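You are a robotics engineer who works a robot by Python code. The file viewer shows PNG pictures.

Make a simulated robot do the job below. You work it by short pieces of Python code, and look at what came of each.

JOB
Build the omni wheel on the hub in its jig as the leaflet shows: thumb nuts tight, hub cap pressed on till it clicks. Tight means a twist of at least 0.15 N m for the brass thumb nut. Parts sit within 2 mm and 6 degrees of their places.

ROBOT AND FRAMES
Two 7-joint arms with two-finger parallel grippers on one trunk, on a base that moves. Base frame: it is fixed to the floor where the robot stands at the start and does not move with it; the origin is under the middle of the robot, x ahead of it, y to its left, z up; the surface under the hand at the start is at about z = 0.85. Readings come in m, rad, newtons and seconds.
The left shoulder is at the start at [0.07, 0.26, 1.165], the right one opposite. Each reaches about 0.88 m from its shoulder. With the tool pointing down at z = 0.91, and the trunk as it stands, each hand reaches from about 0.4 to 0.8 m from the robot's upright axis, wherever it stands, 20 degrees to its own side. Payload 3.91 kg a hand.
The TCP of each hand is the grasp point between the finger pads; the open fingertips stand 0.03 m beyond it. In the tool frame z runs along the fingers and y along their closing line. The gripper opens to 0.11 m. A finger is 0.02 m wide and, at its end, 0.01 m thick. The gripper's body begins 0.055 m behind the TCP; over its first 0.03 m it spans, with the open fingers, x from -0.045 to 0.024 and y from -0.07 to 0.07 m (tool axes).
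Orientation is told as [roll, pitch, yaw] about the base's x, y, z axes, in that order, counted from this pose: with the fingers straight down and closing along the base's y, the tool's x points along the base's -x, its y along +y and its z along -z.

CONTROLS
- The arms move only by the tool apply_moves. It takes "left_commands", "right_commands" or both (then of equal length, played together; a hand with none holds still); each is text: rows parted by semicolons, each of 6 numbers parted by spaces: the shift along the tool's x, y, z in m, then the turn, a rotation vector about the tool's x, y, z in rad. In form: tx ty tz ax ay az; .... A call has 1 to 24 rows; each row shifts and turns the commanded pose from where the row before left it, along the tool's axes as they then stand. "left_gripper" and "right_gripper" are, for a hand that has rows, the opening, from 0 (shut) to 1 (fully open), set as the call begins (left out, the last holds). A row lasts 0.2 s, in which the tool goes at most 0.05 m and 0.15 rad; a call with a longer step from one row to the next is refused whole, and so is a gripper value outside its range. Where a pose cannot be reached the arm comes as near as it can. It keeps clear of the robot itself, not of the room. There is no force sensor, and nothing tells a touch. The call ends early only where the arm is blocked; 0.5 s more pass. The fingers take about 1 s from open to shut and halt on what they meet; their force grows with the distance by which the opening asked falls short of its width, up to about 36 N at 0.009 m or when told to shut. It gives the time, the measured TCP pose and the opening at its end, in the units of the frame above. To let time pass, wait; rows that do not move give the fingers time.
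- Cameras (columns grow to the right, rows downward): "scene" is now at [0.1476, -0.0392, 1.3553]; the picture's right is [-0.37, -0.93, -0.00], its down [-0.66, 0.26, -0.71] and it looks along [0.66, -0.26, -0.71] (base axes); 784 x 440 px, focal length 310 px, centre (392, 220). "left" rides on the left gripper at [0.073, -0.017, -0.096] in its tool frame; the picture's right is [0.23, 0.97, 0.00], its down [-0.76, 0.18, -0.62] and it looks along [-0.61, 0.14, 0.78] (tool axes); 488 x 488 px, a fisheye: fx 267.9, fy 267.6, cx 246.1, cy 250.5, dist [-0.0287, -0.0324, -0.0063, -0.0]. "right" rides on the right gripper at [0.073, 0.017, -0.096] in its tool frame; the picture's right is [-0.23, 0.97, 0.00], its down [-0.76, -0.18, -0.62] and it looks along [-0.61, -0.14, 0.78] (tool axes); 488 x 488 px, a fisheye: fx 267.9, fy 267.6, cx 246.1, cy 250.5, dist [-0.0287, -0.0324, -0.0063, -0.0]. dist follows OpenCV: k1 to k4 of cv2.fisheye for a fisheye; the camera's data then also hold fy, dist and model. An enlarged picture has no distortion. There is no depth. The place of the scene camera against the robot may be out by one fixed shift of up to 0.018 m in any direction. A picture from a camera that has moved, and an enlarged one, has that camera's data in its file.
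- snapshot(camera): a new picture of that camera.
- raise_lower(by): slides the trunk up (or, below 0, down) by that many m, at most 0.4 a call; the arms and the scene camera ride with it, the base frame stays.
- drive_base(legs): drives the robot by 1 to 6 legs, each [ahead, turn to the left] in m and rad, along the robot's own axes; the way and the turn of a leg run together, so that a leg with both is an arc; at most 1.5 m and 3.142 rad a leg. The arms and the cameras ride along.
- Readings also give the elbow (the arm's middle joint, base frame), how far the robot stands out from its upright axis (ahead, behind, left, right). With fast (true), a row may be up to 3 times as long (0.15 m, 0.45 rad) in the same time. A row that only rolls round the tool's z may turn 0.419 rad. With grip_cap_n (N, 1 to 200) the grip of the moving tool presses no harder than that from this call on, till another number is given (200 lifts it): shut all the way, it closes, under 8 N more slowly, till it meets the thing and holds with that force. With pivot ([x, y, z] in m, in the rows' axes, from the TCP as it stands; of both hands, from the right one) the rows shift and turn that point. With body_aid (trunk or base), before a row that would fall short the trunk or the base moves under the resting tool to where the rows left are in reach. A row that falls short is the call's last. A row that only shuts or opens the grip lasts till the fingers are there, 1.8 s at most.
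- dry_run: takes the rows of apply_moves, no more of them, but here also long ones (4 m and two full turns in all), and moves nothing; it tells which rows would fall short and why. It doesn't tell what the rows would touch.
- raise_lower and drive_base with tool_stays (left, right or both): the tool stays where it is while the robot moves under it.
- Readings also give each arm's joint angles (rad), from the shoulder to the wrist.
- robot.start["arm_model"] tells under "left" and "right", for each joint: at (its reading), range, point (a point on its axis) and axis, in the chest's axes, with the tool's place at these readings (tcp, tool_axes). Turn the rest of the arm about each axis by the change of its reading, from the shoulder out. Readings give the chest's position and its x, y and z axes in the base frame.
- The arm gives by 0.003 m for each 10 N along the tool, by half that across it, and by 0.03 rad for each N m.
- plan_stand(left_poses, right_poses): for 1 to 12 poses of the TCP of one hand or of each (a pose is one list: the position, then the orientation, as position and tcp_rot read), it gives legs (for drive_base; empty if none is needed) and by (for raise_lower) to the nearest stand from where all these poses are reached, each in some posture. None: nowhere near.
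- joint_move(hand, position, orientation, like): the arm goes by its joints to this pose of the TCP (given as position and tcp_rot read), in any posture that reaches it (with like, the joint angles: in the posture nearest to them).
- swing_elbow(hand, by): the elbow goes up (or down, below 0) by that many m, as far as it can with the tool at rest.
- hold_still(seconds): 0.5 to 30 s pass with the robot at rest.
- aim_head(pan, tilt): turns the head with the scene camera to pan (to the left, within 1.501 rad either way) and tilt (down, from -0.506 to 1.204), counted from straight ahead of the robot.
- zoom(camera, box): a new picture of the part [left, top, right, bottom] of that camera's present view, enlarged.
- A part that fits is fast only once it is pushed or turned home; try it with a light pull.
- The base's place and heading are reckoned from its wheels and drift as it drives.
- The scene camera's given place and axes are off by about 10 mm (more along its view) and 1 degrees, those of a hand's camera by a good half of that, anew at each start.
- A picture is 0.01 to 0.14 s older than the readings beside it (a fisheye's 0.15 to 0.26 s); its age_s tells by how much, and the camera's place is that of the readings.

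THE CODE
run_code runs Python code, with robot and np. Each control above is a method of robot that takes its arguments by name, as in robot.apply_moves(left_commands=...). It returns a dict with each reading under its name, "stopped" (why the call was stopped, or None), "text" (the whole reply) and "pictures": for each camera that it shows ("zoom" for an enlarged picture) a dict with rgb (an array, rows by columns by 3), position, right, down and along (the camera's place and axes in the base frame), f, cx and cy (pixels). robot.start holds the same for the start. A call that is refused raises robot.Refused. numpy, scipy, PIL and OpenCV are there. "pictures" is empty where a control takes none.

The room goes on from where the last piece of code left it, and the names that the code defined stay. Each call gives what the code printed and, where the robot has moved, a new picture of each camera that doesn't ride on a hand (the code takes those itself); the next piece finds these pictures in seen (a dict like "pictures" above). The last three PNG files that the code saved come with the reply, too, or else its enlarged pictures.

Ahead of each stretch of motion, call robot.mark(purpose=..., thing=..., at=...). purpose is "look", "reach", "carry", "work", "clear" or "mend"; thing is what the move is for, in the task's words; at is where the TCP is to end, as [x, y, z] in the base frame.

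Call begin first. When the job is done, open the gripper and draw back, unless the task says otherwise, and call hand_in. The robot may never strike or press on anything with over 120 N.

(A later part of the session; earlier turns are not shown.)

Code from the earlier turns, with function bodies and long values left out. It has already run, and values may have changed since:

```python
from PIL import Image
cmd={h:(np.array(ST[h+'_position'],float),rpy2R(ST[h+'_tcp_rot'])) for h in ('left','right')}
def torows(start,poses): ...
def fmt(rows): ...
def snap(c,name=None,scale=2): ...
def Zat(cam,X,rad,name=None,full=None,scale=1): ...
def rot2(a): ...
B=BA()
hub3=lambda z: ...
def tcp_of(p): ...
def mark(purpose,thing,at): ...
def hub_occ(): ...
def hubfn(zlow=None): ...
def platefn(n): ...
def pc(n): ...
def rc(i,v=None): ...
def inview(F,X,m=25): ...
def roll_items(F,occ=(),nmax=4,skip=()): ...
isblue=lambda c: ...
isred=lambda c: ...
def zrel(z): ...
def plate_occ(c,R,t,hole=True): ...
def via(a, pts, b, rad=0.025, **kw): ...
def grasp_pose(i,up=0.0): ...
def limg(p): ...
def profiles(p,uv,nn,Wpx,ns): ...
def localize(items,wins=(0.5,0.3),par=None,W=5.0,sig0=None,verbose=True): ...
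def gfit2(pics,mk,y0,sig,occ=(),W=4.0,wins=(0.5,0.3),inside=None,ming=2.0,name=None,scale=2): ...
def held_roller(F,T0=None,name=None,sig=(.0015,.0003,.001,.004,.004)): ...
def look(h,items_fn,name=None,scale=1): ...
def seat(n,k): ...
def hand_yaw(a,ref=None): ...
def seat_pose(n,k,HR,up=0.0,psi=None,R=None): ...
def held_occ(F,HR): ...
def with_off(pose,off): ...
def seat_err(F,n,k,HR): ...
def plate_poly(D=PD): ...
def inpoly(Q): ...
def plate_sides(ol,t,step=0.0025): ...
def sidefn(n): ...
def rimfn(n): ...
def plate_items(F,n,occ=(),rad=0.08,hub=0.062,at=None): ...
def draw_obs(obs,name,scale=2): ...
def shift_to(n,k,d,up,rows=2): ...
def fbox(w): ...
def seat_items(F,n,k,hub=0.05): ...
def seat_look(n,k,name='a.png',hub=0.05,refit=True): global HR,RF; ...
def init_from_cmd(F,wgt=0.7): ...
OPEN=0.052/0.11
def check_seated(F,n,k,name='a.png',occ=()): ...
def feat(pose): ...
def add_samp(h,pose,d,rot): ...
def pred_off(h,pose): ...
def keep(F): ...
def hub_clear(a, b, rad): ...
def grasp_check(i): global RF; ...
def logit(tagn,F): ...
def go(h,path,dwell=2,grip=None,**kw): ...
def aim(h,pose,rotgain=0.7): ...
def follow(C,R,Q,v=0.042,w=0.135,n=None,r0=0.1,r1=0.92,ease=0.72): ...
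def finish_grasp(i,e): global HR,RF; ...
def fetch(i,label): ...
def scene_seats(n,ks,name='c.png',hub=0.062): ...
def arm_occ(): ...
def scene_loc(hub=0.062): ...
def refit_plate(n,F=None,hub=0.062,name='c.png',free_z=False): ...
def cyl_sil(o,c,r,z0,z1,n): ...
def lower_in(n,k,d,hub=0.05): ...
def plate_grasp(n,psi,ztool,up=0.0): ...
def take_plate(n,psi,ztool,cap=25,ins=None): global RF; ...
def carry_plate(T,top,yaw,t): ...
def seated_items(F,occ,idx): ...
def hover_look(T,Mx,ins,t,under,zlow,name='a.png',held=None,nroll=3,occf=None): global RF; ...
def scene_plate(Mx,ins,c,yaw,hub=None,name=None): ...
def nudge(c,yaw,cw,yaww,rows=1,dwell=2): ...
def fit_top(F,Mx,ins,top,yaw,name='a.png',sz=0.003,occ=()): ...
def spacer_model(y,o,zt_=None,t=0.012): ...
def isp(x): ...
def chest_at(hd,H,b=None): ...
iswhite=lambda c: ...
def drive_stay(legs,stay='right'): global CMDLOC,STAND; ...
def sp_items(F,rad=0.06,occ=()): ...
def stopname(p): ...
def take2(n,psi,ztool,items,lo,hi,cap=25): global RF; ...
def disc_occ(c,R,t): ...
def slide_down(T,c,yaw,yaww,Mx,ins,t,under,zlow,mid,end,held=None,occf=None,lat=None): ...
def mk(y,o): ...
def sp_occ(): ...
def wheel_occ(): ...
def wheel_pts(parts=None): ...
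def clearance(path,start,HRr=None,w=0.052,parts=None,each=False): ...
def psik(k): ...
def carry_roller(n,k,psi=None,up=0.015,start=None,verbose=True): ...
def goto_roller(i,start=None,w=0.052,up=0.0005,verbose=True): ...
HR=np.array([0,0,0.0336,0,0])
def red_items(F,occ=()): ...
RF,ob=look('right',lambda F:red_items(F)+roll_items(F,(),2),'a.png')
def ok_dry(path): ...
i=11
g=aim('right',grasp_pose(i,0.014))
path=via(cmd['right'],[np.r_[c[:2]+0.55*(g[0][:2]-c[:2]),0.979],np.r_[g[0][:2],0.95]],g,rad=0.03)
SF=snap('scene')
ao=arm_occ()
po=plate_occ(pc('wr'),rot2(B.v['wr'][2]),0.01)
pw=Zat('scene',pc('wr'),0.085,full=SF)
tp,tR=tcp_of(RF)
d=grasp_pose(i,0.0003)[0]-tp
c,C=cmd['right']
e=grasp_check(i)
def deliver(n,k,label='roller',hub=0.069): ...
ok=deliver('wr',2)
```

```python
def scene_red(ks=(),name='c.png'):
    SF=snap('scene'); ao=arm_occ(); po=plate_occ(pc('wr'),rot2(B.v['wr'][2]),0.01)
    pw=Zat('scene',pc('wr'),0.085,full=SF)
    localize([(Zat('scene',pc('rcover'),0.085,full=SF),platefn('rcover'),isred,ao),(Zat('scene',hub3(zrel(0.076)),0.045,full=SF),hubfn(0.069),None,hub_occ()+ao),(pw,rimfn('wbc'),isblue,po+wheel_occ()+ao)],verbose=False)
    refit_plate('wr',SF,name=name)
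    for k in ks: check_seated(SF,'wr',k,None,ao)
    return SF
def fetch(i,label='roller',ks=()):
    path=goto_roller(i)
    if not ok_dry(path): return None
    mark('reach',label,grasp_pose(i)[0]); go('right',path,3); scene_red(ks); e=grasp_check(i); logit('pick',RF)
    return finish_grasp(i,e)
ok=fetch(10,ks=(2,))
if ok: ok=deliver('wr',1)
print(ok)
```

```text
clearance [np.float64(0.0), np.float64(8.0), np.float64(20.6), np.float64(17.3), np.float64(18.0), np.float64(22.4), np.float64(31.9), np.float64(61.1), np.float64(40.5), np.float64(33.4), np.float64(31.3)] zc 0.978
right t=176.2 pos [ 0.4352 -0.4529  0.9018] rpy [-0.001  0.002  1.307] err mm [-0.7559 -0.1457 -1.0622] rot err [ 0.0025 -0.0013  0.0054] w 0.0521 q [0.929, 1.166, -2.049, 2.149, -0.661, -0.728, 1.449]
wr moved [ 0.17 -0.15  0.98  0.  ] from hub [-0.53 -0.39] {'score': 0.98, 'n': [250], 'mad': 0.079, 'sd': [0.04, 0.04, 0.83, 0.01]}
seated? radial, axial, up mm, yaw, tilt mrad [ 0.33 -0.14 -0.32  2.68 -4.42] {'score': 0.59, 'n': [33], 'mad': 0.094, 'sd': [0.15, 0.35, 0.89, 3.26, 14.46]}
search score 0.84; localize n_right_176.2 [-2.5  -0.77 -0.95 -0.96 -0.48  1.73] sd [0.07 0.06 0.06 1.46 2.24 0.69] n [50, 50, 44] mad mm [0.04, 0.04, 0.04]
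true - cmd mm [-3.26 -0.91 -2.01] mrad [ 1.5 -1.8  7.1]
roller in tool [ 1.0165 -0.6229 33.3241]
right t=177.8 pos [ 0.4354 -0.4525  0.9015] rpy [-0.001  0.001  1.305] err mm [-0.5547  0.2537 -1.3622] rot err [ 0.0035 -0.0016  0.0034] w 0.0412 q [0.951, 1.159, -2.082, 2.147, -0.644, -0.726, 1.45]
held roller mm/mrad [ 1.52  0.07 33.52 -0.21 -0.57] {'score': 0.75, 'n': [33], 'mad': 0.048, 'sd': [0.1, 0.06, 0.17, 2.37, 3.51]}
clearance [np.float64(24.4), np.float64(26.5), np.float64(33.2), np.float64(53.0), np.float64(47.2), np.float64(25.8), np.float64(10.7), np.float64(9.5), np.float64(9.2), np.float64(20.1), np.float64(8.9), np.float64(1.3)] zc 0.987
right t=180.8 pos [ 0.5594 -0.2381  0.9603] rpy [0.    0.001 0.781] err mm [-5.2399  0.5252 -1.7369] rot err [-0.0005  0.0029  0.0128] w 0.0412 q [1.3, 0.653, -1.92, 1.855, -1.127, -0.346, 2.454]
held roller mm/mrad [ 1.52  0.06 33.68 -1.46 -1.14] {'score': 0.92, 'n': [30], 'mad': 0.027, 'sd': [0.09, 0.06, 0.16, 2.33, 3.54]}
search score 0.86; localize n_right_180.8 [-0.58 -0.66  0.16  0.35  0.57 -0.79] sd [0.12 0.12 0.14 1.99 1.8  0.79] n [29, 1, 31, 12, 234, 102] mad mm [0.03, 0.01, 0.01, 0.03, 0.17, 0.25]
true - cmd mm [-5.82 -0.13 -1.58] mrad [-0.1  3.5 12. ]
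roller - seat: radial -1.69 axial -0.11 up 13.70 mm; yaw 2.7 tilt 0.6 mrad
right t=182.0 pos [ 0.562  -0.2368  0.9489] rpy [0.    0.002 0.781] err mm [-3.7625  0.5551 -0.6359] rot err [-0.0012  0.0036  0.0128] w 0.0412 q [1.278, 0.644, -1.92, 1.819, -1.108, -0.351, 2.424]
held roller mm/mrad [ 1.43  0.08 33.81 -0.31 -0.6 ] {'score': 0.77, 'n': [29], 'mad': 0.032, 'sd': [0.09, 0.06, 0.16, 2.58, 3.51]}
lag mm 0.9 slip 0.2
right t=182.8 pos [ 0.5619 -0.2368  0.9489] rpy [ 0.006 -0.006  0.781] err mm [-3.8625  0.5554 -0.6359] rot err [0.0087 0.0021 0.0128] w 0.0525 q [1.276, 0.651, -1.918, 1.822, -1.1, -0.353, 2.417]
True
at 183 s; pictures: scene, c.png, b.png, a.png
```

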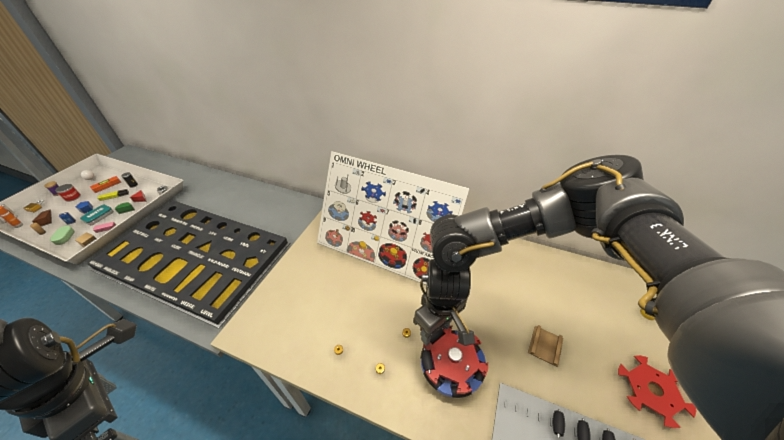

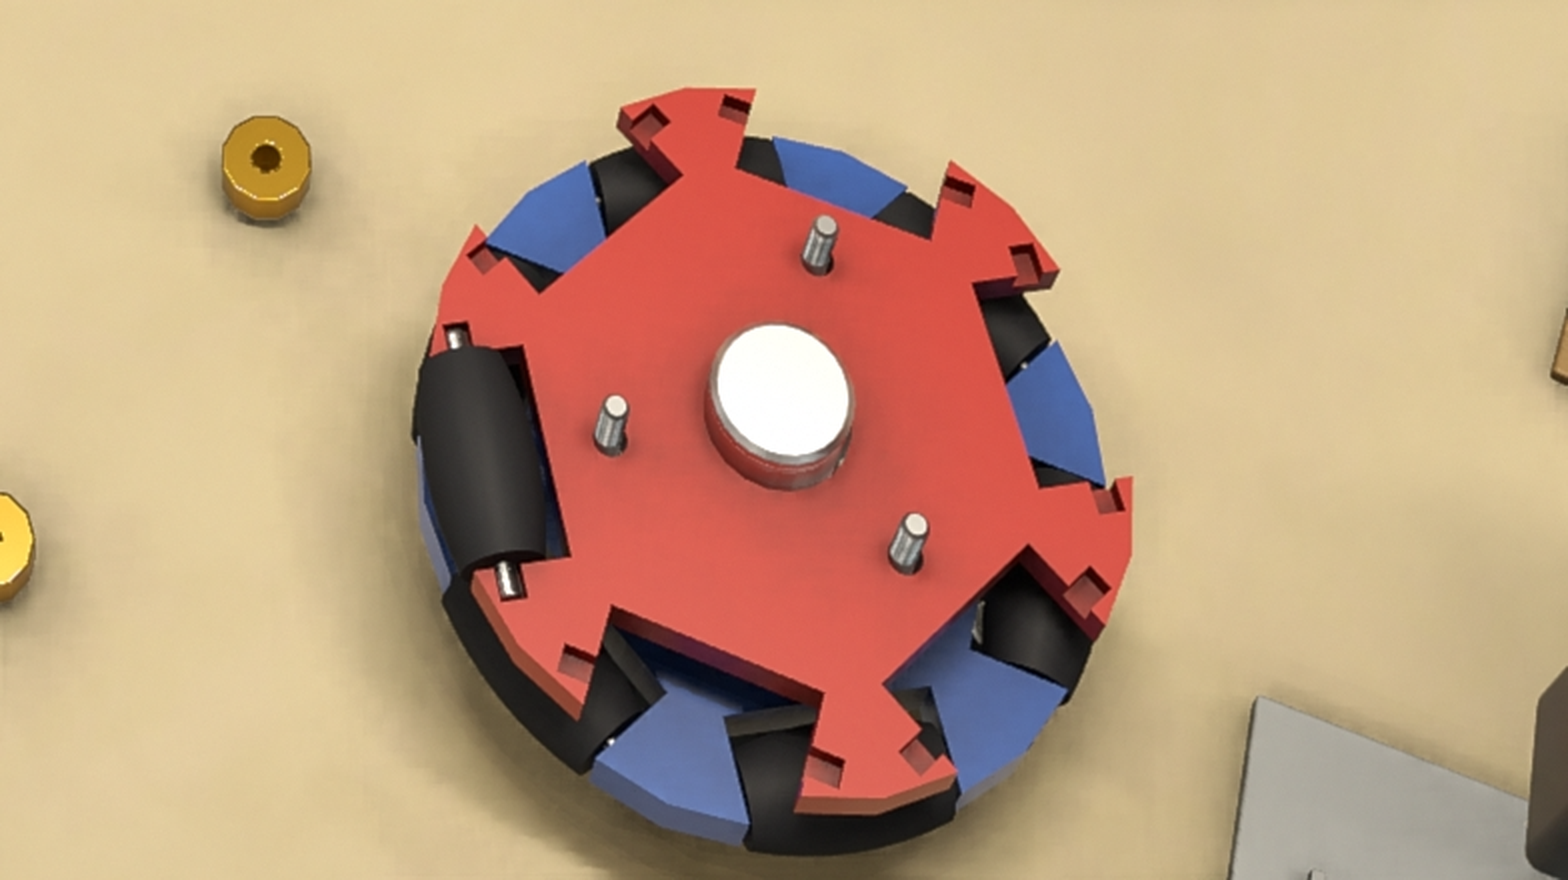

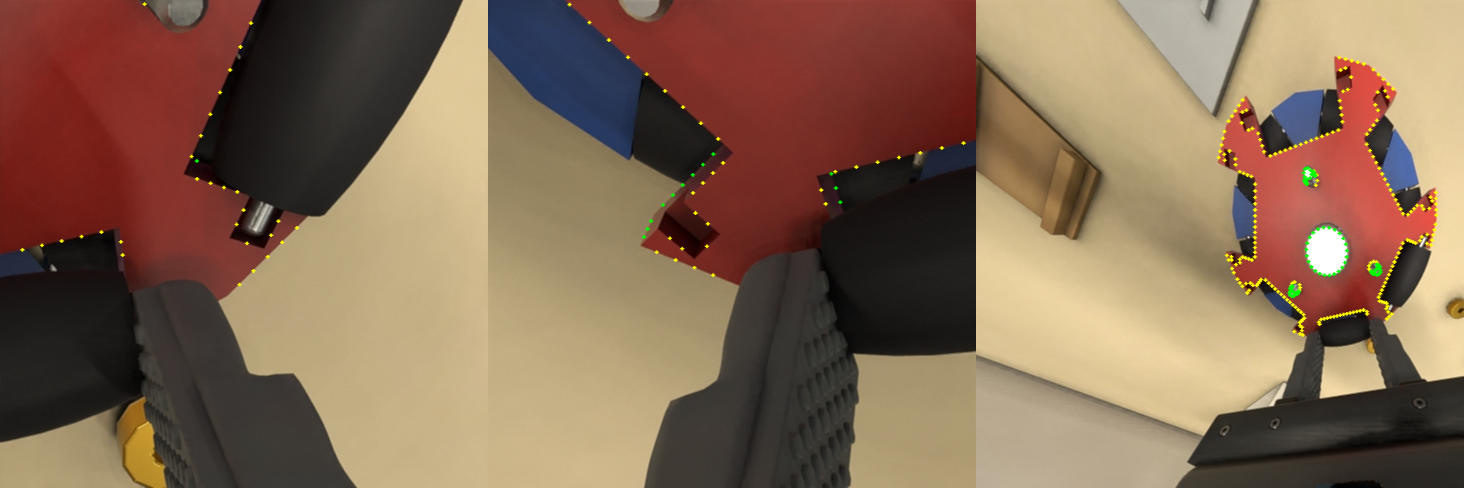

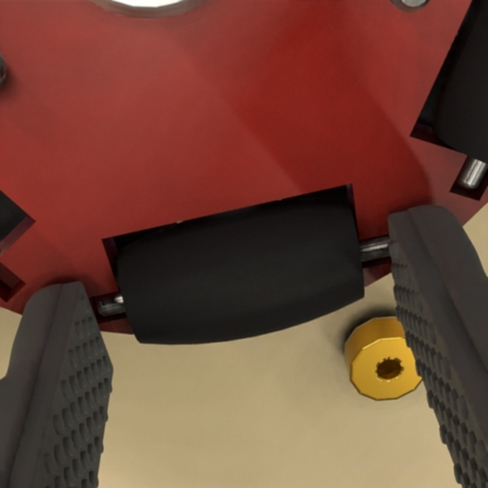

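```python
ok=fetch(9,ks=(1,))
if ok: ok=deliver('wr',3)
print(ok)
```

```text
clearance [np.float64(1.0), np.float64(8.8), np.float64(18.6), np.float64(17.4), np.float64(15.7), np.float64(15.7), np.float64(31.1), np.float64(51.4), np.float64(82.5), np.float64(56.7), np.float64(38.8), np.float64(33.0), np.float64(30.9)] zc 0.978
right t=186.1 pos [ 0.4247 -0.5004  0.9031] rpy [ 0.001 -0.001  1.308] err mm [ 1.2204 -1.7466 -0.3619] rot err [ 0.0044 -0.0008  0.0046] w 0.0525 q [0.901, 1.292, -2.122, 2.142, -0.476, -0.693, 1.239]
wr moved [-0.01  0.06  0.41  0.  ] from hub [-0.54 -0.34] {'score': 0.99, 'n': [248], 'mad': 0.081, 'sd': [0.04, 0.04, 0.84, 0.01]}
seated? radial, axial, up mm, yaw, tilt mrad [ 0.44  0.04 -0.4   2.9   4.81] {'score': 0.9, 'n': [29], 'mad': 0.03, 'sd': [0.24, 0.35, 0.83, 4.16, 13.94]}
search score 0.83; localize n_right_186.1 [-2.99 -0.69 -1.15  0.76 -1.    1.96] sd [0.08 0.06 0.06 1.53 2.22 0.7 ] n [50, 50, 46] mad mm [0.06, 0.05, 0.04]
true - cmd mm [-1.77 -2.42 -1.51] mrad [ 5.1 -1.8  6.6]
roller in tool [-0.3693  1.2541 34.415 ]
right t=187.3 pos [ 0.4242 -0.5004  0.9038] rpy [ 0.001 -0.001  1.308] err mm [ 0.7204 -1.7451  0.3381] rot err [ 0.0044 -0.0008  0.0046] w 0.0412 q [0.901, 1.293, -2.122, 2.143, -0.478, -0.695, 1.239]
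held roller mm/mrad [ 0.13  0.05 35.72 -0.14 -0.42] {'score': 0.81, 'n': [31], 'mad': 0.035, 'sd': [0.09, 0.06, 0.16, 2.36, 3.53]}
clearance [np.float64(25.2), np.float64(26.0), np.float64(28.3), np.float64(34.2), np.float64(50.0), np.float64(72.2), np.float64(54.5), np.float64(36.1), np.float64(29.3), np.float64(19.3), np.float64(19.4), np.float64(21.4), np.float64(13.5), np.float64(5.3), np.float64(0.8)] zc 0.987
right t=191.4 pos [ 0.4535 -0.2682  0.9637] rpy [-0.004  0.     2.876] err mm [-4.1719 -1.3638  0.6259] rot err [ 0.0073 -0.0002  0.0103] w 0.0412 q [1.26, 0.609, -2.035, 2.194, -1.171, -0.578, 0.723]
held roller mm/mrad [ 0.16  0.04 35.65 -1.1  -0.9 ] {'score': 0.91, 'n': [31], 'mad': 0.052, 'sd': [0.09, 0.06, 0.17, 2.41, 3.53]}
search score 0.86; localize n_right_191.4 [-2.25  0.31  0.51 -1.37 -0.32  1.24] sd [0.13 0.12 0.14 1.88 1.92 0.79] n [26, 10, 32, 3, 247, 98] mad mm [0.04, 0.02, 0.02, 0.02, 0.25, 0.24]
true - cmd mm [-6.43 -1.05  1.14] mrad [ 5.9 -0.5 11.5]
roller - seat: radial 0.94 axial 2.63 up 15.48 mm; yaw 4.9 tilt -2.8 mrad
right t=192.1 pos [ 0.4562 -0.2651  0.9618] rpy [-0.003  0.003  2.874] err mm [-3.0747 -0.5472  0.2098] rot err [ 0.0055 -0.0028  0.0083] w 0.0412 q [1.257, 0.606, -2.032, 2.178, -1.166, -0.574, 0.71]
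held roller mm/mrad [ 0.23  0.06 35.54 -0.61 -0.98] {'score': 0.89, 'n': [31], 'mad': 0.037, 'sd': [0.08, 0.05, 0.15, 2.37, 3.51]}
search score 0.92; localize n_right_192.1 [-2.9  -0.59 -0.24  0.19  1.21  2.24] sd [0.13 0.12 0.14 1.88 1.91 0.81] n [26, 10, 29, 2, 236, 99] mad mm [0.05, 0.03, 0.02, 0.04, 0.25, 0.24]
true - cmd mm [-5.98 -1.13 -0.04] mrad [ 5.7 -1.6 10.5]
roller - seat: radial -0.56 axial -0.04 up 12.93 mm; yaw 3.9 tilt -2.9 mrad
right t=193.6 pos [ 0.4562 -0.2647  0.949 ] rpy [-0.003  0.003  2.874] err mm [-2.5201 -0.2642 -0.8575] rot err [ 0.0055 -0.0028  0.0083] w 0.0412 q [1.225, 0.604, -2.032, 2.142, -1.141, -0.59, 0.672]
held roller mm/mrad [ 0.14  0.02 35.64 -1.06 -1.26] {'score': 0.8, 'n': [26], 'mad': 0.028, 'sd': [0.11, 0.08, 0.19, 2.49, 3.55]}
lag mm -0.8 slip 0.1
right t=194.3 pos [ 0.4557 -0.2653  0.9499] rpy [-0.004  0.003  2.874] err mm [-3.0218 -0.8627  0.0425] rot err [ 0.0065 -0.0031  0.0083] w 0.0522 q [1.227, 0.606, -2.03, 2.143, -1.141, -0.588, 0.672]
True
at 194 s; pictures: scene, c.png, b.png, a.png
```

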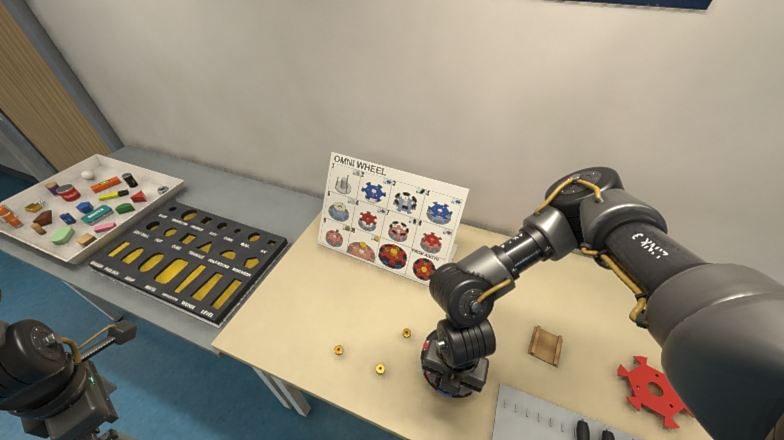

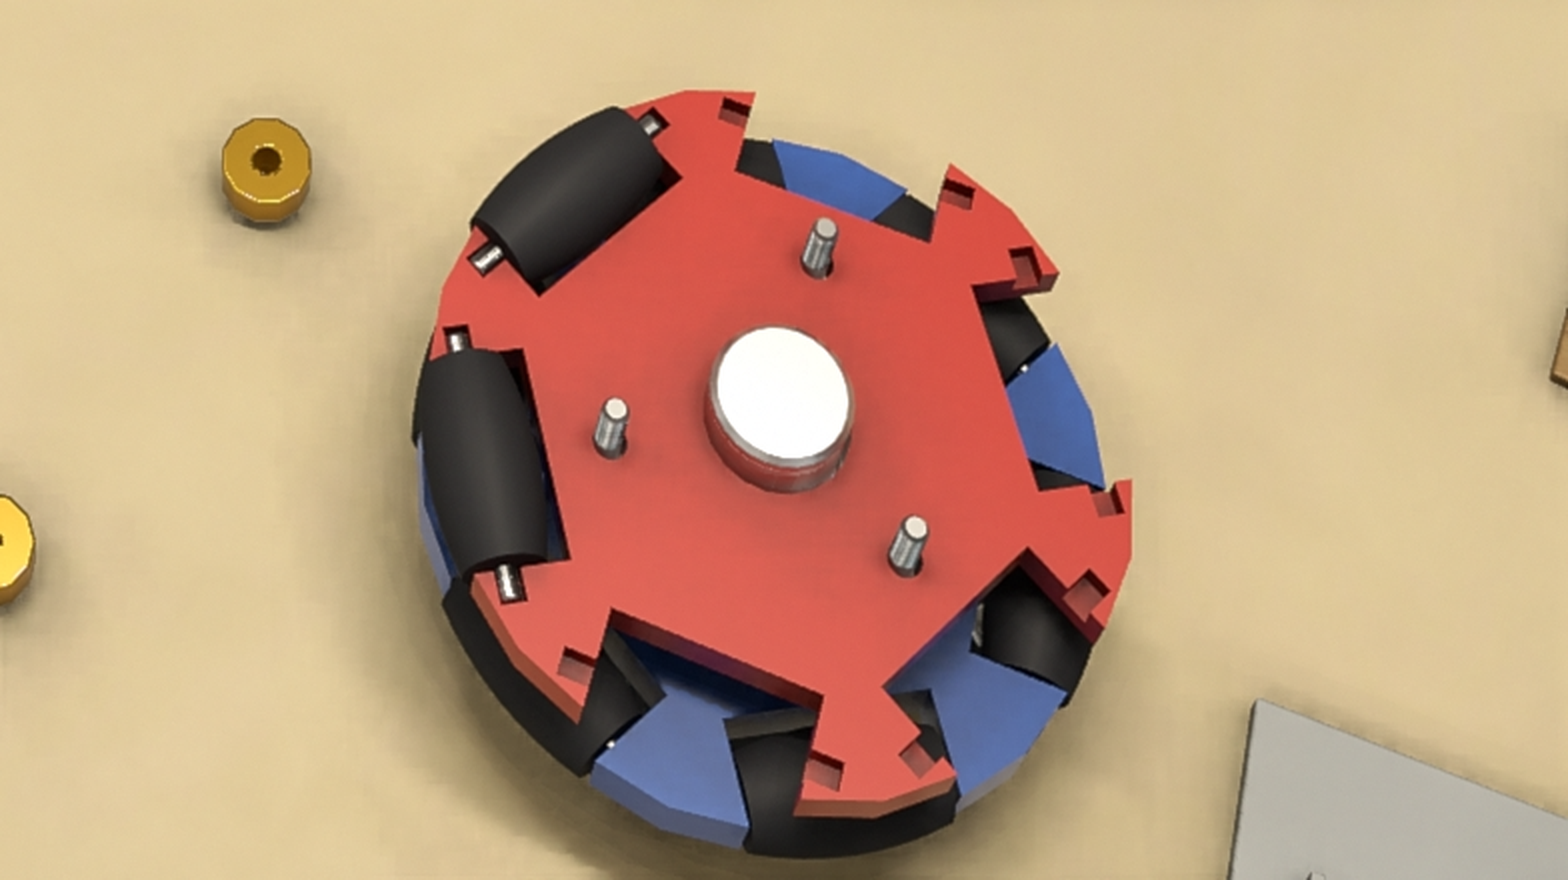

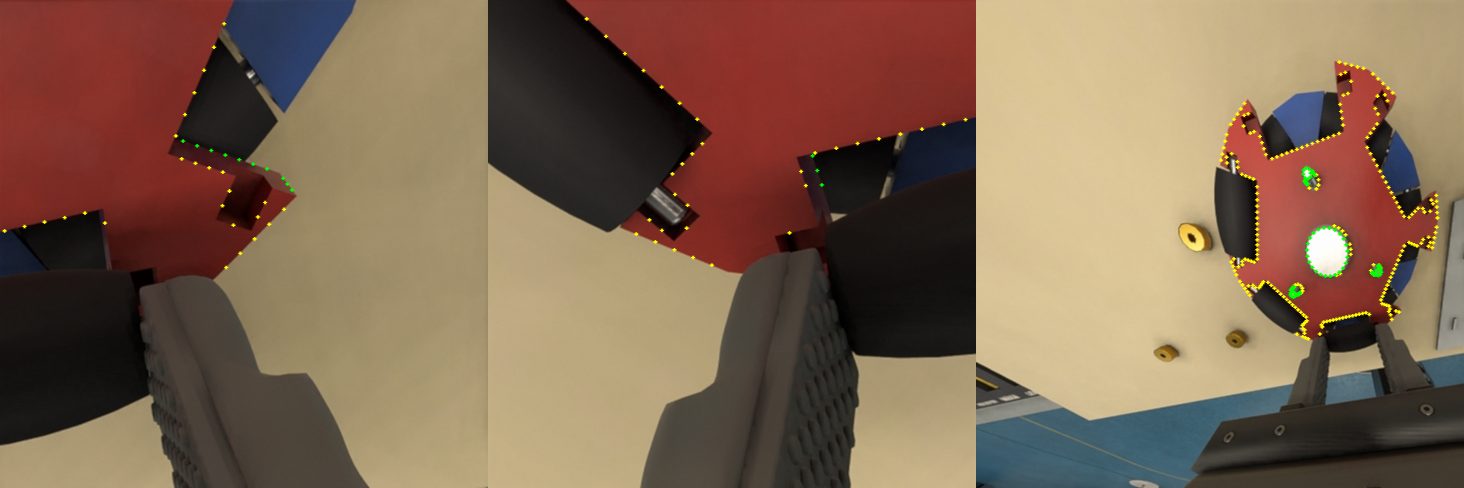

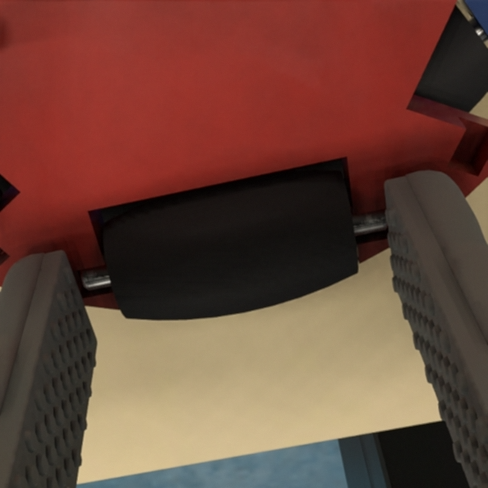

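```python
ok=fetch(8,ks=(3,))
if ok: ok=deliver('wr',0)
print(ok)
```

```text
clearance [np.float64(1.8), np.float64(5.8), np.float64(13.3), np.float64(19.7), np.float64(22.2), np.float64(19.6), np.float64(18.5), np.float64(30.5), np.float64(35.6), np.float64(55.1), np.float64(84.8), np.float64(81.3), np.float64(65.2), np.float64(50.5), np.float64(40.5), np.float64(34.9), np.float64(32.8), np.float64(31.5)] zc 0.978
right t=198.6 pos [ 0.4096 -0.5459  0.9024] rpy [ 0.004 -0.003  1.312] err mm [-0.8094 -2.2799 -1.1061] rot err [0.0073 0.0014 0.0092] w 0.0522 q [0.791, 1.407, -2.11, 2.117, -0.319, -0.635, 1.042]
wr moved [-0.01  0.27 -2.19  0.  ] from hub [-0.56 -0.07] {'score': 0.98, 'n': [248], 'mad': 0.074, 'sd': [0.04, 0.04, 0.85, 0.01]}
seated? radial, axial, up mm, yaw, tilt mrad [  1.28   0.36   2.99  15.25 -15.3 ] {'score': 0.94, 'n': [43], 'mad': 0.051, 'sd': [0.26, 0.05, 0.73, 3.07, 7.92]}
search score 0.78; localize n_right_198.6 [-2.11 -0.47 -0.85  0.17  0.21  1.7 ] sd [0.07 0.06 0.06 1.48 2.16 0.68] n [49, 50, 43] mad mm [0.07, 0.04, 0.03]
true - cmd mm [-2.92 -2.74 -1.96] mrad [ 7.5  1.6 10.9]
roller in tool [-0.699  -0.7326 34.0122]
right t=199.8 pos [ 0.4099 -0.546   0.9023] rpy [ 0.006 -0.003  1.312] err mm [-0.5097 -2.3808 -1.2061] rot err [0.0078 0.0034 0.0092] w 0.0411 q [0.791, 1.407, -2.108, 2.117, -0.321, -0.634, 1.042]
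held roller mm/mrad [-0.95 -0.07 34.6  -2.11 -1.51] {'score': 0.86, 'n': [29], 'mad': 0.033, 'sd': [0.09, 0.08, 0.17, 2.35, 3.56]}
clearance [np.float64(26.6), np.float64(28.0), np.float64(31.4), np.float64(41.0), np.float64(59.9), np.float64(84.9), np.float64(75.6), np.float64(47.1), np.float64(36.4), np.float64(24.4), np.float64(21.9), np.float64(19.5), np.float64(16.3), np.float64(7.6), np.float64(3.4)] zc 0.987
right t=203.6 pos [ 0.5763 -0.3018  0.9633] rpy [-0.004  0.006  2.869] err mm [-3.9333 -0.1368  1.2344] rot err [ 0.005  -0.0056  0.006 ] w 0.041 q [1.3, 0.827, -1.93, 1.902, -1.086, -0.356, 0.225]
held roller mm/mrad [-0.77  0.01 34.34 -1.97 -1.43] {'score': 0.97, 'n': [29], 'mad': 0.02, 'sd': [0.09, 0.07, 0.16, 2.33, 3.55]}
search score 0.74; localize n_right_203.6 [-1.04  0.42 -0.48  2.14  1.69  4.54] sd [0.1  0.1  0.13 1.85 2.13 0.83] n [4, 9, 5, 19, 25, 51] mad mm [0.19, 0.03, 0.13, 0.07, 0.17, 0.11]
true - cmd mm [-4.97  0.28  0.76] mrad [ 7.2 -3.9 10.6]
roller - seat: radial 0.77 axial -1.49 up 15.40 mm; yaw 3.4 tilt 5.6 mrad
right t=205.0 pos [ 0.5768 -0.2995  0.9499] rpy [-0.004  0.011  2.871] err mm [-3.0851  0.5177  2.0311] rot err [ 0.0037 -0.0104  0.0081] w 0.041 q [1.271, 0.813, -1.934, 1.871, -1.061, -0.372, 0.204]
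held roller mm/mrad [-0.7   0.   34.18 -2.04 -1.47] {'score': 0.97, 'n': [29], 'mad': 0.028, 'sd': [0.09, 0.07, 0.16, 2.35, 3.56]}
lag mm 1.3 slip 0.2
right t=205.7 pos [ 0.5766 -0.2984  0.9469] rpy [0.002 0.003 2.869] err mm [-3.2819  1.6183 -0.9689] rot err [ 0.0001 -0.0011  0.006 ] w 0.0522 q [1.267, 0.806, -1.934, 1.861, -1.059, -0.363, 0.202]
True
at 206 s; pictures: scene, c.png, b.png, a.png
```

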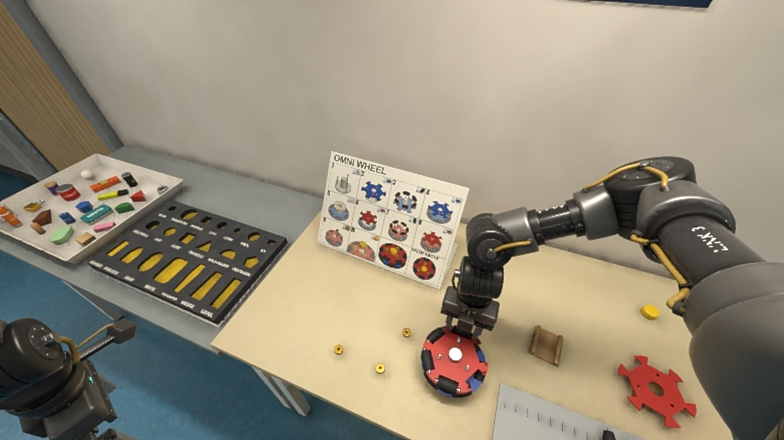

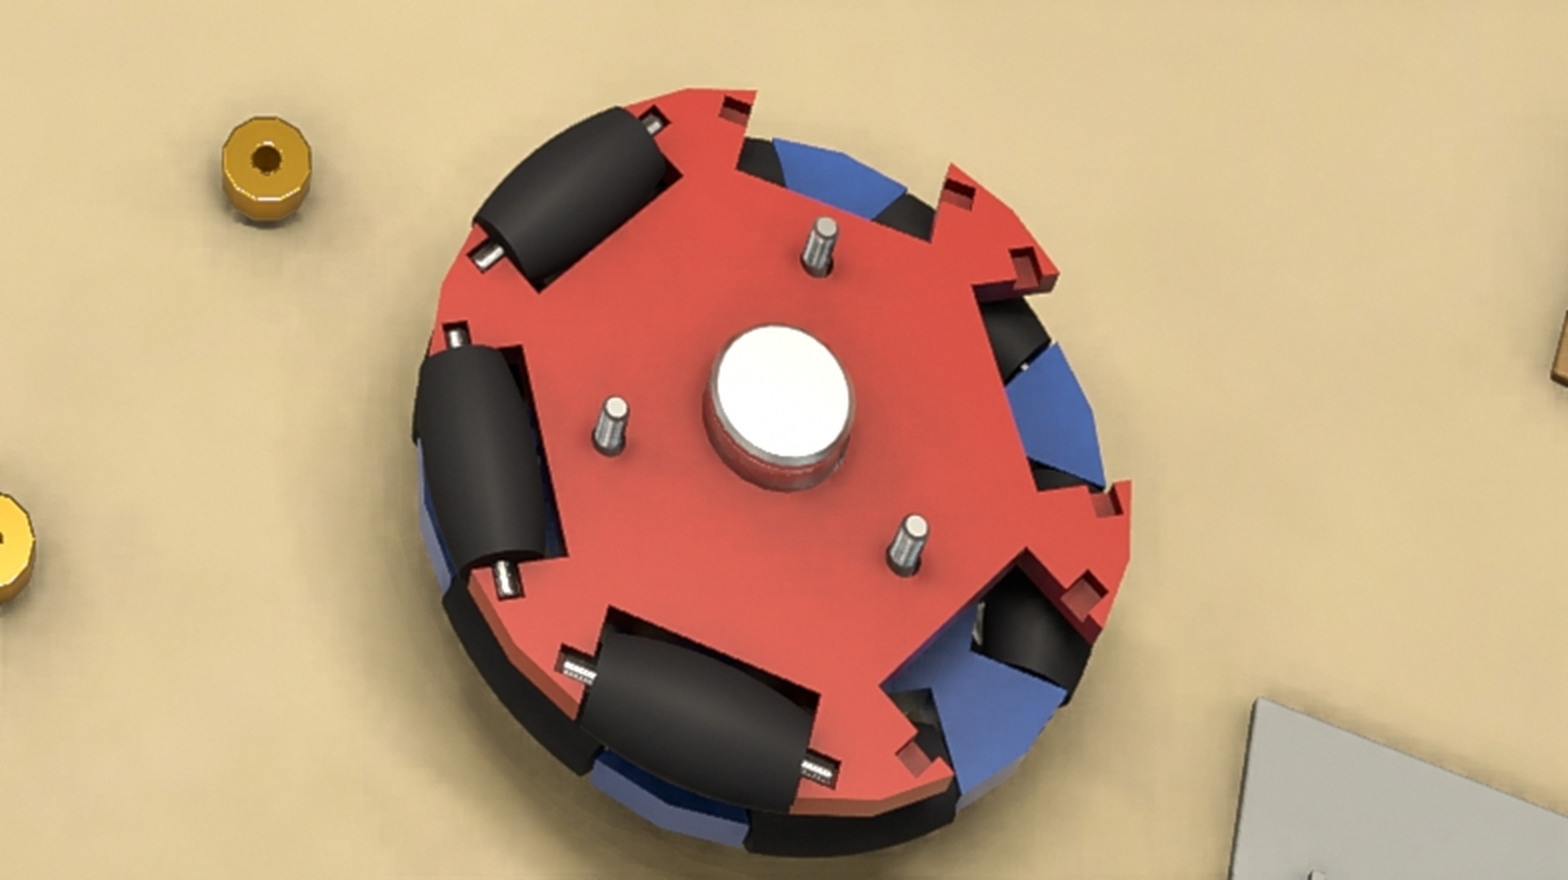

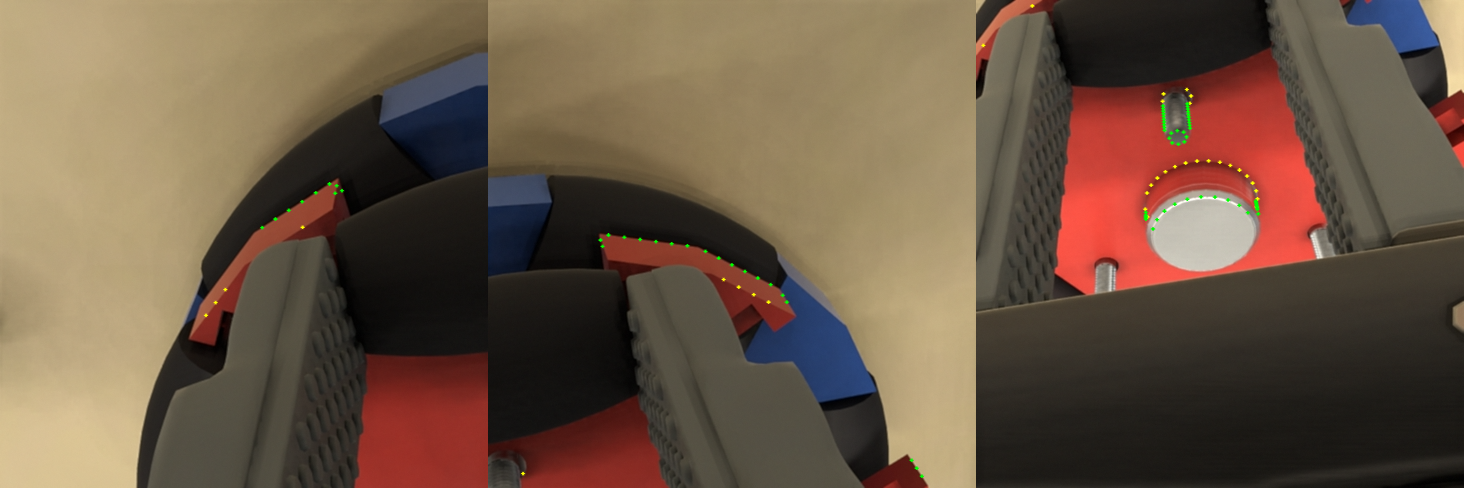

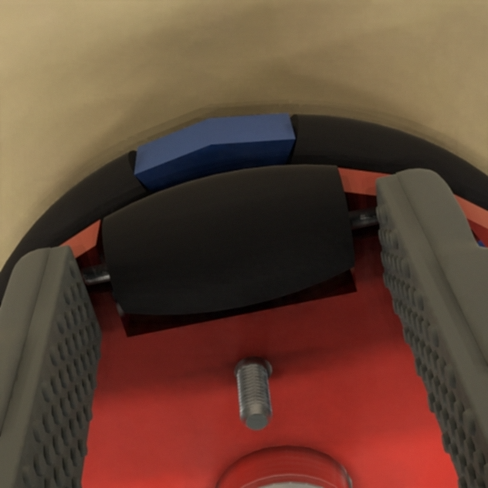

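```python
ok=fetch(7,ks=(0,3))
if ok: ok=deliver('wr',4)
print(ok)
RF,ob=look('right',lambda F:red_items(F))
_=check_seated(RF,'wr',3,'c.png'); _=check_seated(RF,'wr',4,None)
```

```text
clearance [np.float64(3.4), np.float64(6.2), np.float64(13.5), np.float64(19.9), np.float64(19.6), np.float64(22.5), np.float64(31.3), np.float64(39.5), np.float64(51.8), np.float64(79.3), np.float64(113.1), np.float64(88.5), np.float64(70.5), np.float64(56.5), np.float64(43.7), np.float64(36.2), np.float64(33.4), np.float64(31.8)] zc 0.978
right t=210.0 pos [ 0.3978 -0.5903  0.9017] rpy [-0.001  0.004  1.308] err mm [-0.6806 -1.7344 -1.9796] rot err [0.0004 0.0002 0.0072] w 0.0522 q [0.74, 1.475, -2.159, 2.07, -0.187, -0.565, 0.92]
wr moved [-0.08  0.09  0.68  0.  ] from hub [-0.63  0.02] {'score': 0.98, 'n': [248], 'mad': 0.09, 'sd': [0.04, 0.04, 0.84, 0.01]}
seated? radial, axial, up mm, yaw, tilt mrad [ 0.39 -0.9   0.33  0.77 -0.06] {'score': 0.95, 'n': [29], 'mad': 0.044, 'sd': [0.5, 0.05, 0.91, 3.61, 6.48]}
seated? radial, axial, up mm, yaw, tilt mrad [  0.98   0.32   2.49   9.1  -28.1 ] {'score': 0.91, 'n': [42], 'mad': 0.061, 'sd': [0.26, 0.05, 0.75, 3.4, 8.7]}
search score 0.80; localize n_right_210.0 [-1.45  0.31 -0.1  -1.23  1.46  0.16] sd [0.07 0.06 0.06 1.83 2.21 0.72] n [50, 44] mad mm [0.04, 0.03]
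true - cmd mm [-2.13 -1.42 -2.08] mrad [-0.8  1.7  7.4]
roller in tool [ 0.97    0.1311 34.0681]
right t=211.2 pos [ 0.398  -0.5904  0.9015] rpy [0.    0.004 1.308] err mm [-0.4809 -1.8349 -2.1796] rot err [0.0007 0.0011 0.0072] w 0.0412 q [0.74, 1.475, -2.157, 2.068, -0.188, -0.564, 0.92]
held roller mm/mrad [ 0.54  0.1  34.31 -0.25  0.13] {'score': 0.82, 'n': [28], 'mad': 0.024, 'sd': [0.09, 0.06, 0.16, 2.3, 3.53]}
clearance [np.float64(25.7), np.float64(27.8), np.float64(35.4), np.float64(56.5), np.float64(88.1), np.float64(116.8), np.float64(74.2), np.float64(40.8), np.float64(24.2), np.float64(19.7), np.float64(9.7), np.float64(1.6)] zc 0.987
right t=214.3 pos [ 0.4717 -0.3247  0.9638] rpy [-0.003 -0.005  0.781] err mm [-1.5528  0.2085  0.1376] rot err [ 0.003  -0.0046  0.0122] w 0.0412 q [1.176, 0.834, -1.923, 2.231, -1.192, -0.606, 2.618]
held roller mm/mrad [ 0.7   0.09 34.23 -0.27  0.05] {'score': 0.87, 'n': [30], 'mad': 0.029, 'sd': [0.09, 0.06, 0.16, 2.29, 3.52]}
search score 0.78; localize n_right_214.3 [-2.22 -0.87 -0.41  5.58  0.31  3.07] sd [0.1  0.1  0.1  1.8  1.92 0.99] n [11, 19, 16, 17, 28, 53] mad mm [0.07, 0.07, 0.17, 0.04, 0.07, 0.15]
true - cmd mm [-3.78 -0.66 -0.27] mrad [ 8.6 -4.3 15.3]
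roller - seat: radial -0.61 axial 0.04 up 16.07 mm; yaw 7.6 tilt -1.2 mrad
right t=216.0 pos [ 0.4694 -0.326   0.9494] rpy [-0.006 -0.007  0.774] err mm [-3.3862 -0.6879  0.6059] rot err [ 0.0022 -0.0081  0.0052] w 0.0412 q [1.136, 0.834, -1.922, 2.189, -1.154, -0.628, 2.573]
held roller mm/mrad [ 0.85  0.13 33.87 -0.01 -0.12] {'score': 0.92, 'n': [34], 'mad': 0.028, 'sd': [0.08, 0.04, 0.14, 2.26, 3.48]}
lag mm 0.9 slip 0.4
right t=216.7 pos [ 0.4694 -0.3258  0.9492] rpy [-0.005 -0.004  0.772] err mm [-3.3856 -0.4879  0.4059] rot err [ 0.0008 -0.0053  0.0032] w 0.0521 q [1.136, 0.833, -1.922, 2.189, -1.154, -0.627, 2.573]
True
search score 0.91; localize n_right_216.7 [-0.68 -0.2  -1.04  2.73  0.41  3.39] sd [0.11 0.1  0.16 2.21 2.14 1.69] n [33, 12, 28] mad mm [0.04, 0.11, 0.11]
true - cmd mm [-4.07 -0.68 -0.63] mrad [ 3.6 -4.9  6.6]
Traceback (most recent call last):
  File "code122", line 6, in <module>
    _=check_seated(RF,'wr',3,'c.png'); _=check_seated(RF,'wr',4,None)
  File "code62", line 8, in check_seated
    y,q=gfit2([p],mk,np.zeros(5),[.001,.001,.0015,.01,.02],occ=hub_occ()+plate_occ(pc(n),rot2(B.v[n][2]),0.01)+list(occ),name=name)
        ~~~~~^^^^^^^^^^^^^^^^^^^^^^^^^^^^^^^^^^^^^^^^^^^^^^^^^^^^^^^^^^^^^^^^^^^^^^^^^^^^^^^^^^^^^^^^^^^^^^^^^^^^^^^^^^^^^^^^^^^^^^
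  File "code54", line 54, in gfit2
    y,sc=cem(bl,y0,y0,sig,W)
         ~~~^^^^^^^^^^^^^^^^
  File "code54", line 18, in cem
    G=np.vstack(G); J=np.vstack(J); n=len(G); ar=np.arange(n); best=None
ValueError: need at least one array to concatenate
at 217 s; pictures: scene, c.png, b.png, a.png
```

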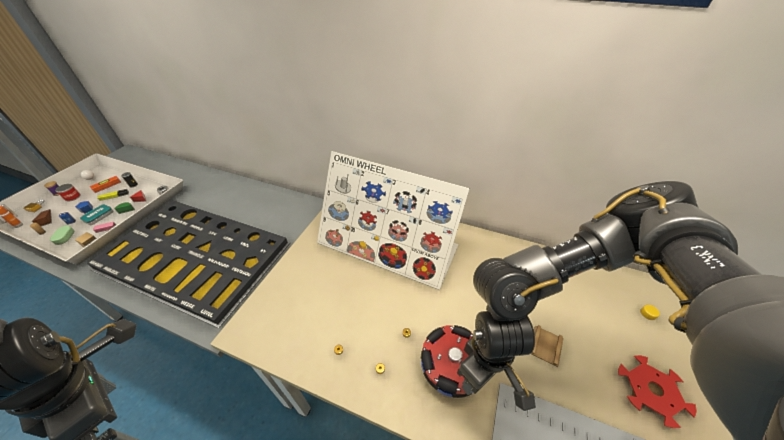

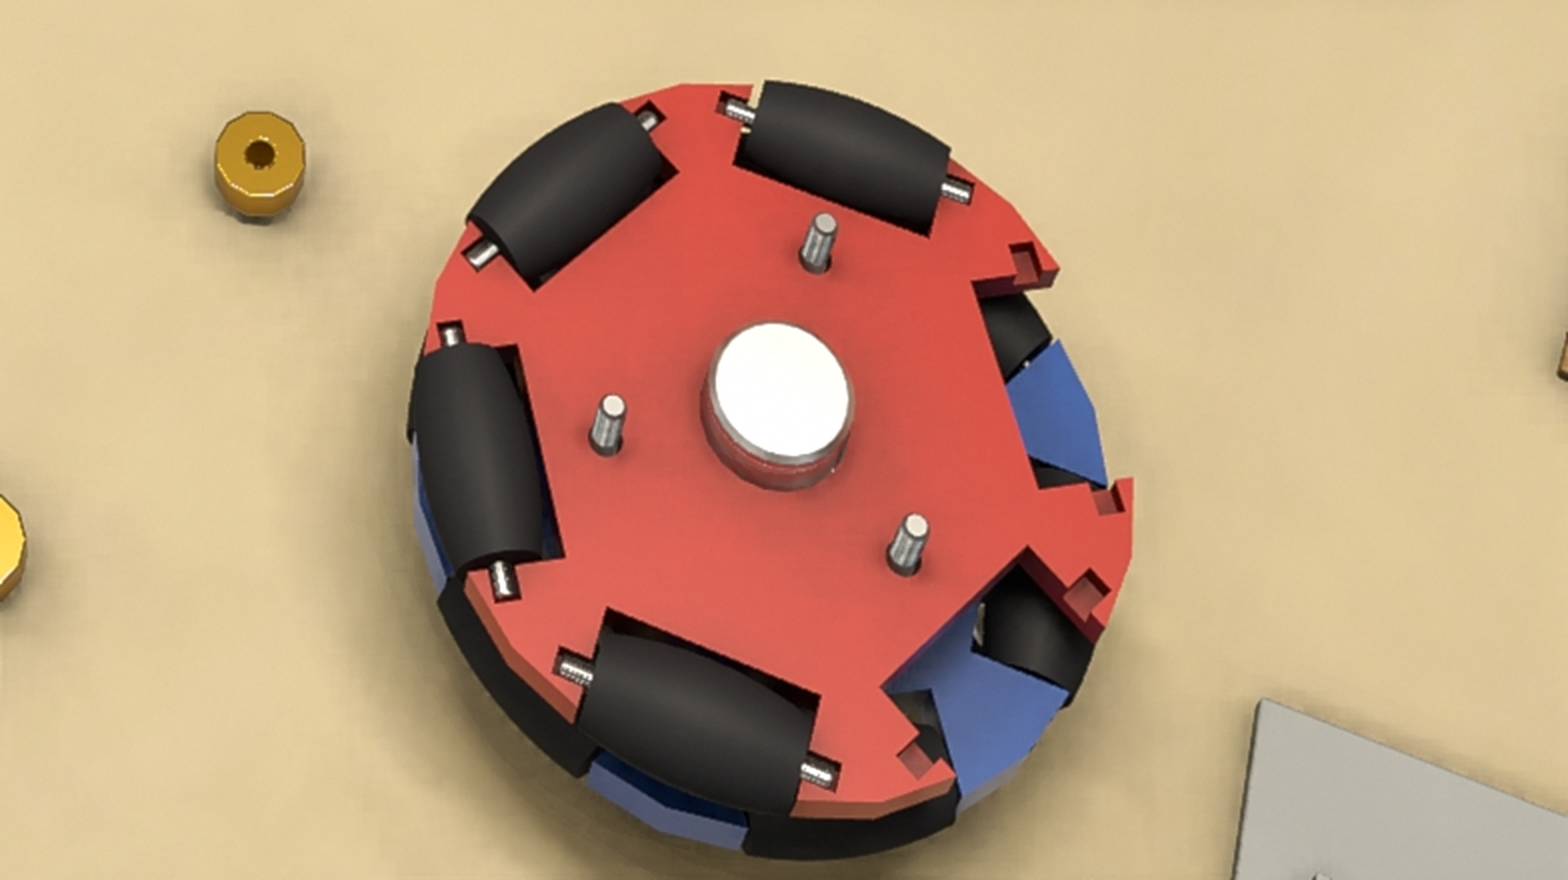

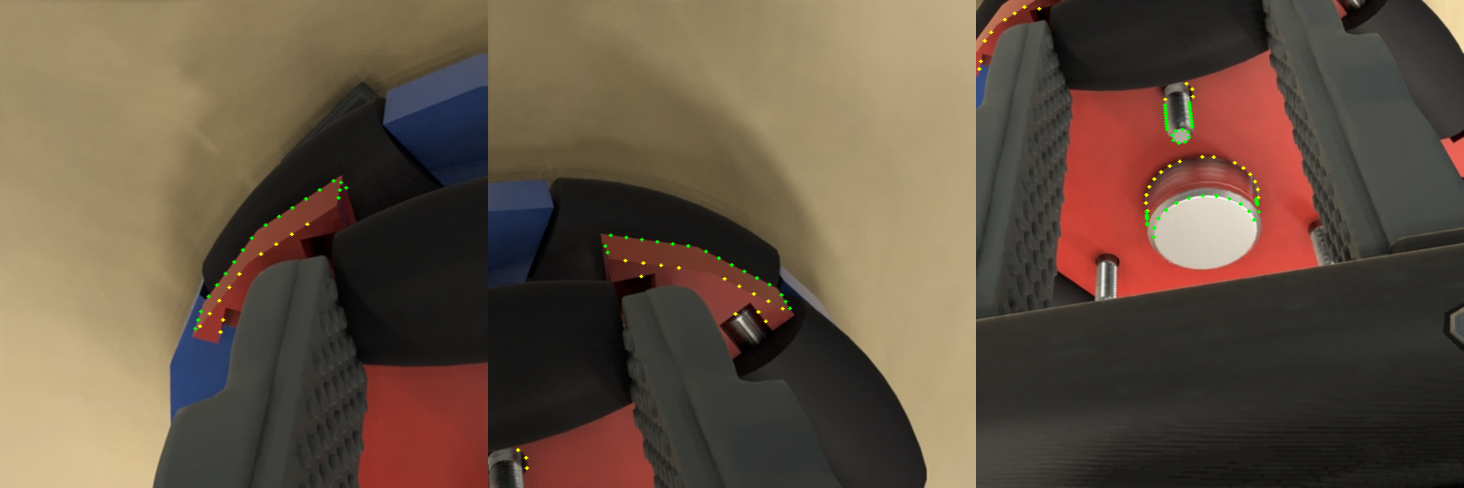

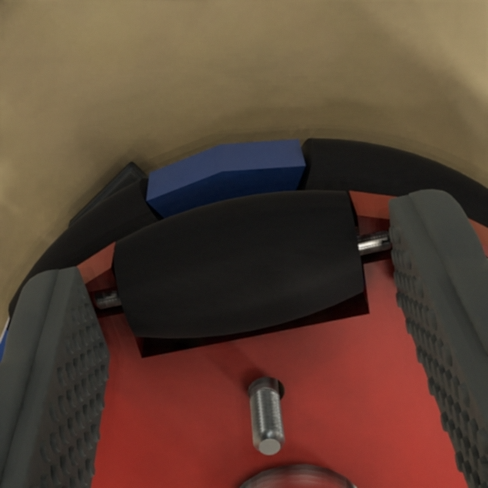

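```python
def grasp_check(i):
    global RF
    def items(F):
        it=roll_items(F,(),3)
        if inview(F,pc('rcover')): it.append((Zat('right',pc('rcover'),0.08,full=F),platefn('rcover'),isred,[]))
        return it
    RF,ob=look('right',items); keep(RF); tp,tR=tcp_of(RF); e=(rc(i)-tp)@tR*1000; print('roller in tool',e); return e
ok=fetch(6,ks=(4,))
if ok: ok=deliver('wr',5)
print(ok)
```

```text
clearance [np.float64(2.6), np.float64(7.9), np.float64(17.1), np.float64(21.9), np.float64(34.6), np.float64(63.5), np.float64(102.8), np.float64(146.9), np.float64(191.4), np.float64(232.3), np.float64(265.9), np.float64(285.0), np.float64(288.7), np.float64(289.0)] zc 0.978
right t=220.3 pos [ 0.3863 -0.6361  0.9029] rpy [ 0.    -0.002  1.309] err mm [ 0.4034 -1.3386 -0.9146] rot err [0.003  0.0009 0.0076] w 0.0521 q [0.62, 1.541, -2.142, 2.007, -0.054, -0.457, 0.803]
wr moved [-0.11 -0.01 -2.91  0.  ] from hub [-0.74  0.01] {'score': 0.97, 'n': [245], 'mad': 0.096, 'sd': [0.04, 0.04, 0.85, 0.01]}
seated? radial, axial, up mm, yaw, tilt mrad [-0.29 -0.1   0.24 -2.15  7.57] {'score': 0.78, 'n': [30], 'mad': 0.03, 'sd': [0.09, 0.36, 0.86, 2.34, 14.84]}
search score 0.93; localize n_right_220.3 [-2.44 -0.17 -0.66  0.86 -0.9   0.48] sd [0.06 0.11 0.15 1.23 0.9  0.55] n [46, 299] mad mm [0.03, 0.07]
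true - cmd mm [-2.03 -1.5  -1.57] mrad [3.8 0.  8.1]
roller in tool [ 0.4365  0.3273 34.7047]
right t=221.5 pos [ 0.3858 -0.6361  0.9029] rpy [ 0.    -0.004  1.309] err mm [-0.0966 -1.3371 -0.9146] rot err [0.0049 0.0004 0.0076] w 0.0414 q [0.618, 1.541, -2.143, 2.007, -0.049, -0.459, 0.801]
held roller mm/mrad [ 0.61  0.02 35.3  -1.06 -1.16] {'score': 0.85, 'n': [35], 'mad': 0.041, 'sd': [0.08, 0.05, 0.15, 2.28, 3.49]}
clearance [np.float64(287.9), np.float64(287.4), np.float64(281.1), np.float64(257.2), np.float64(221.9), np.float64(180.5), np.float64(136.0), np.float64(93.3), np.float64(58.0), np.float64(34.3), np.float64(23.9), np.float64(18.8), np.float64(8.5), np.float64(0.3)] zc 0.987
right t=224.8 pos [ 0.5324 -0.3429  0.9612] rpy [-0.007 -0.002  1.825] err mm [-0.6537  0.4531 -2.3658] rot err [ 0.0062 -0.0057  0.0116] w 0.0414 q [1.098, 0.956, -1.726, 2.065, -1.196, -0.497, 1.281]
held roller mm/mrad [ 0.76  0.07 35.03 -1.28 -1.84] {'score': 0.95, 'n': [34], 'mad': 0.014, 'sd': [0.08, 0.04, 0.14, 2.24, 3.49]}
search score 0.81; localize n_right_224.8 [-2.84 -0.15  1.95  2.72  1.92 -1.1 ] sd [0.12 0.09 0.11 1.87 1.91 0.95] n [9, 17, 9, 18, 26, 41] mad mm [0.05, 0.08, 0.2, 0.04, 0.12, 0.15]
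true - cmd mm [-3.5   0.31 -0.41] mrad [ 8.9 -3.8 10.5]
roller - seat: radial 0.52 axial 0.78 up 15.04 mm; yaw 3.2 tilt 5.8 mrad
right t=226.2 pos [ 0.5298 -0.3428  0.9489] rpy [-0.009 -0.002  1.823] err mm [-2.3672  0.2492 -0.8265] rot err [ 0.0066 -0.0077  0.0096] w 0.0414 q [1.068, 0.948, -1.73, 2.037, -1.164, -0.515, 1.253]
held roller mm/mrad [ 0.84  0.08 34.81 -1.12 -2.12] {'score': 0.91, 'n': [34], 'mad': 0.022, 'sd': [0.07, 0.04, 0.14, 2.25, 3.51]}
lag mm -0.4 slip 0.2
right t=226.8 pos [ 0.53   -0.3424  0.9486] rpy [-0.007 -0.002  1.823] err mm [-2.166   0.6486 -1.1265] rot err [ 0.0062 -0.0057  0.0096] w 0.052 q [1.068, 0.946, -1.728, 2.033, -1.164, -0.515, 1.251]
True
at 227 s; pictures: scene, c.png, b.png, a.png
```

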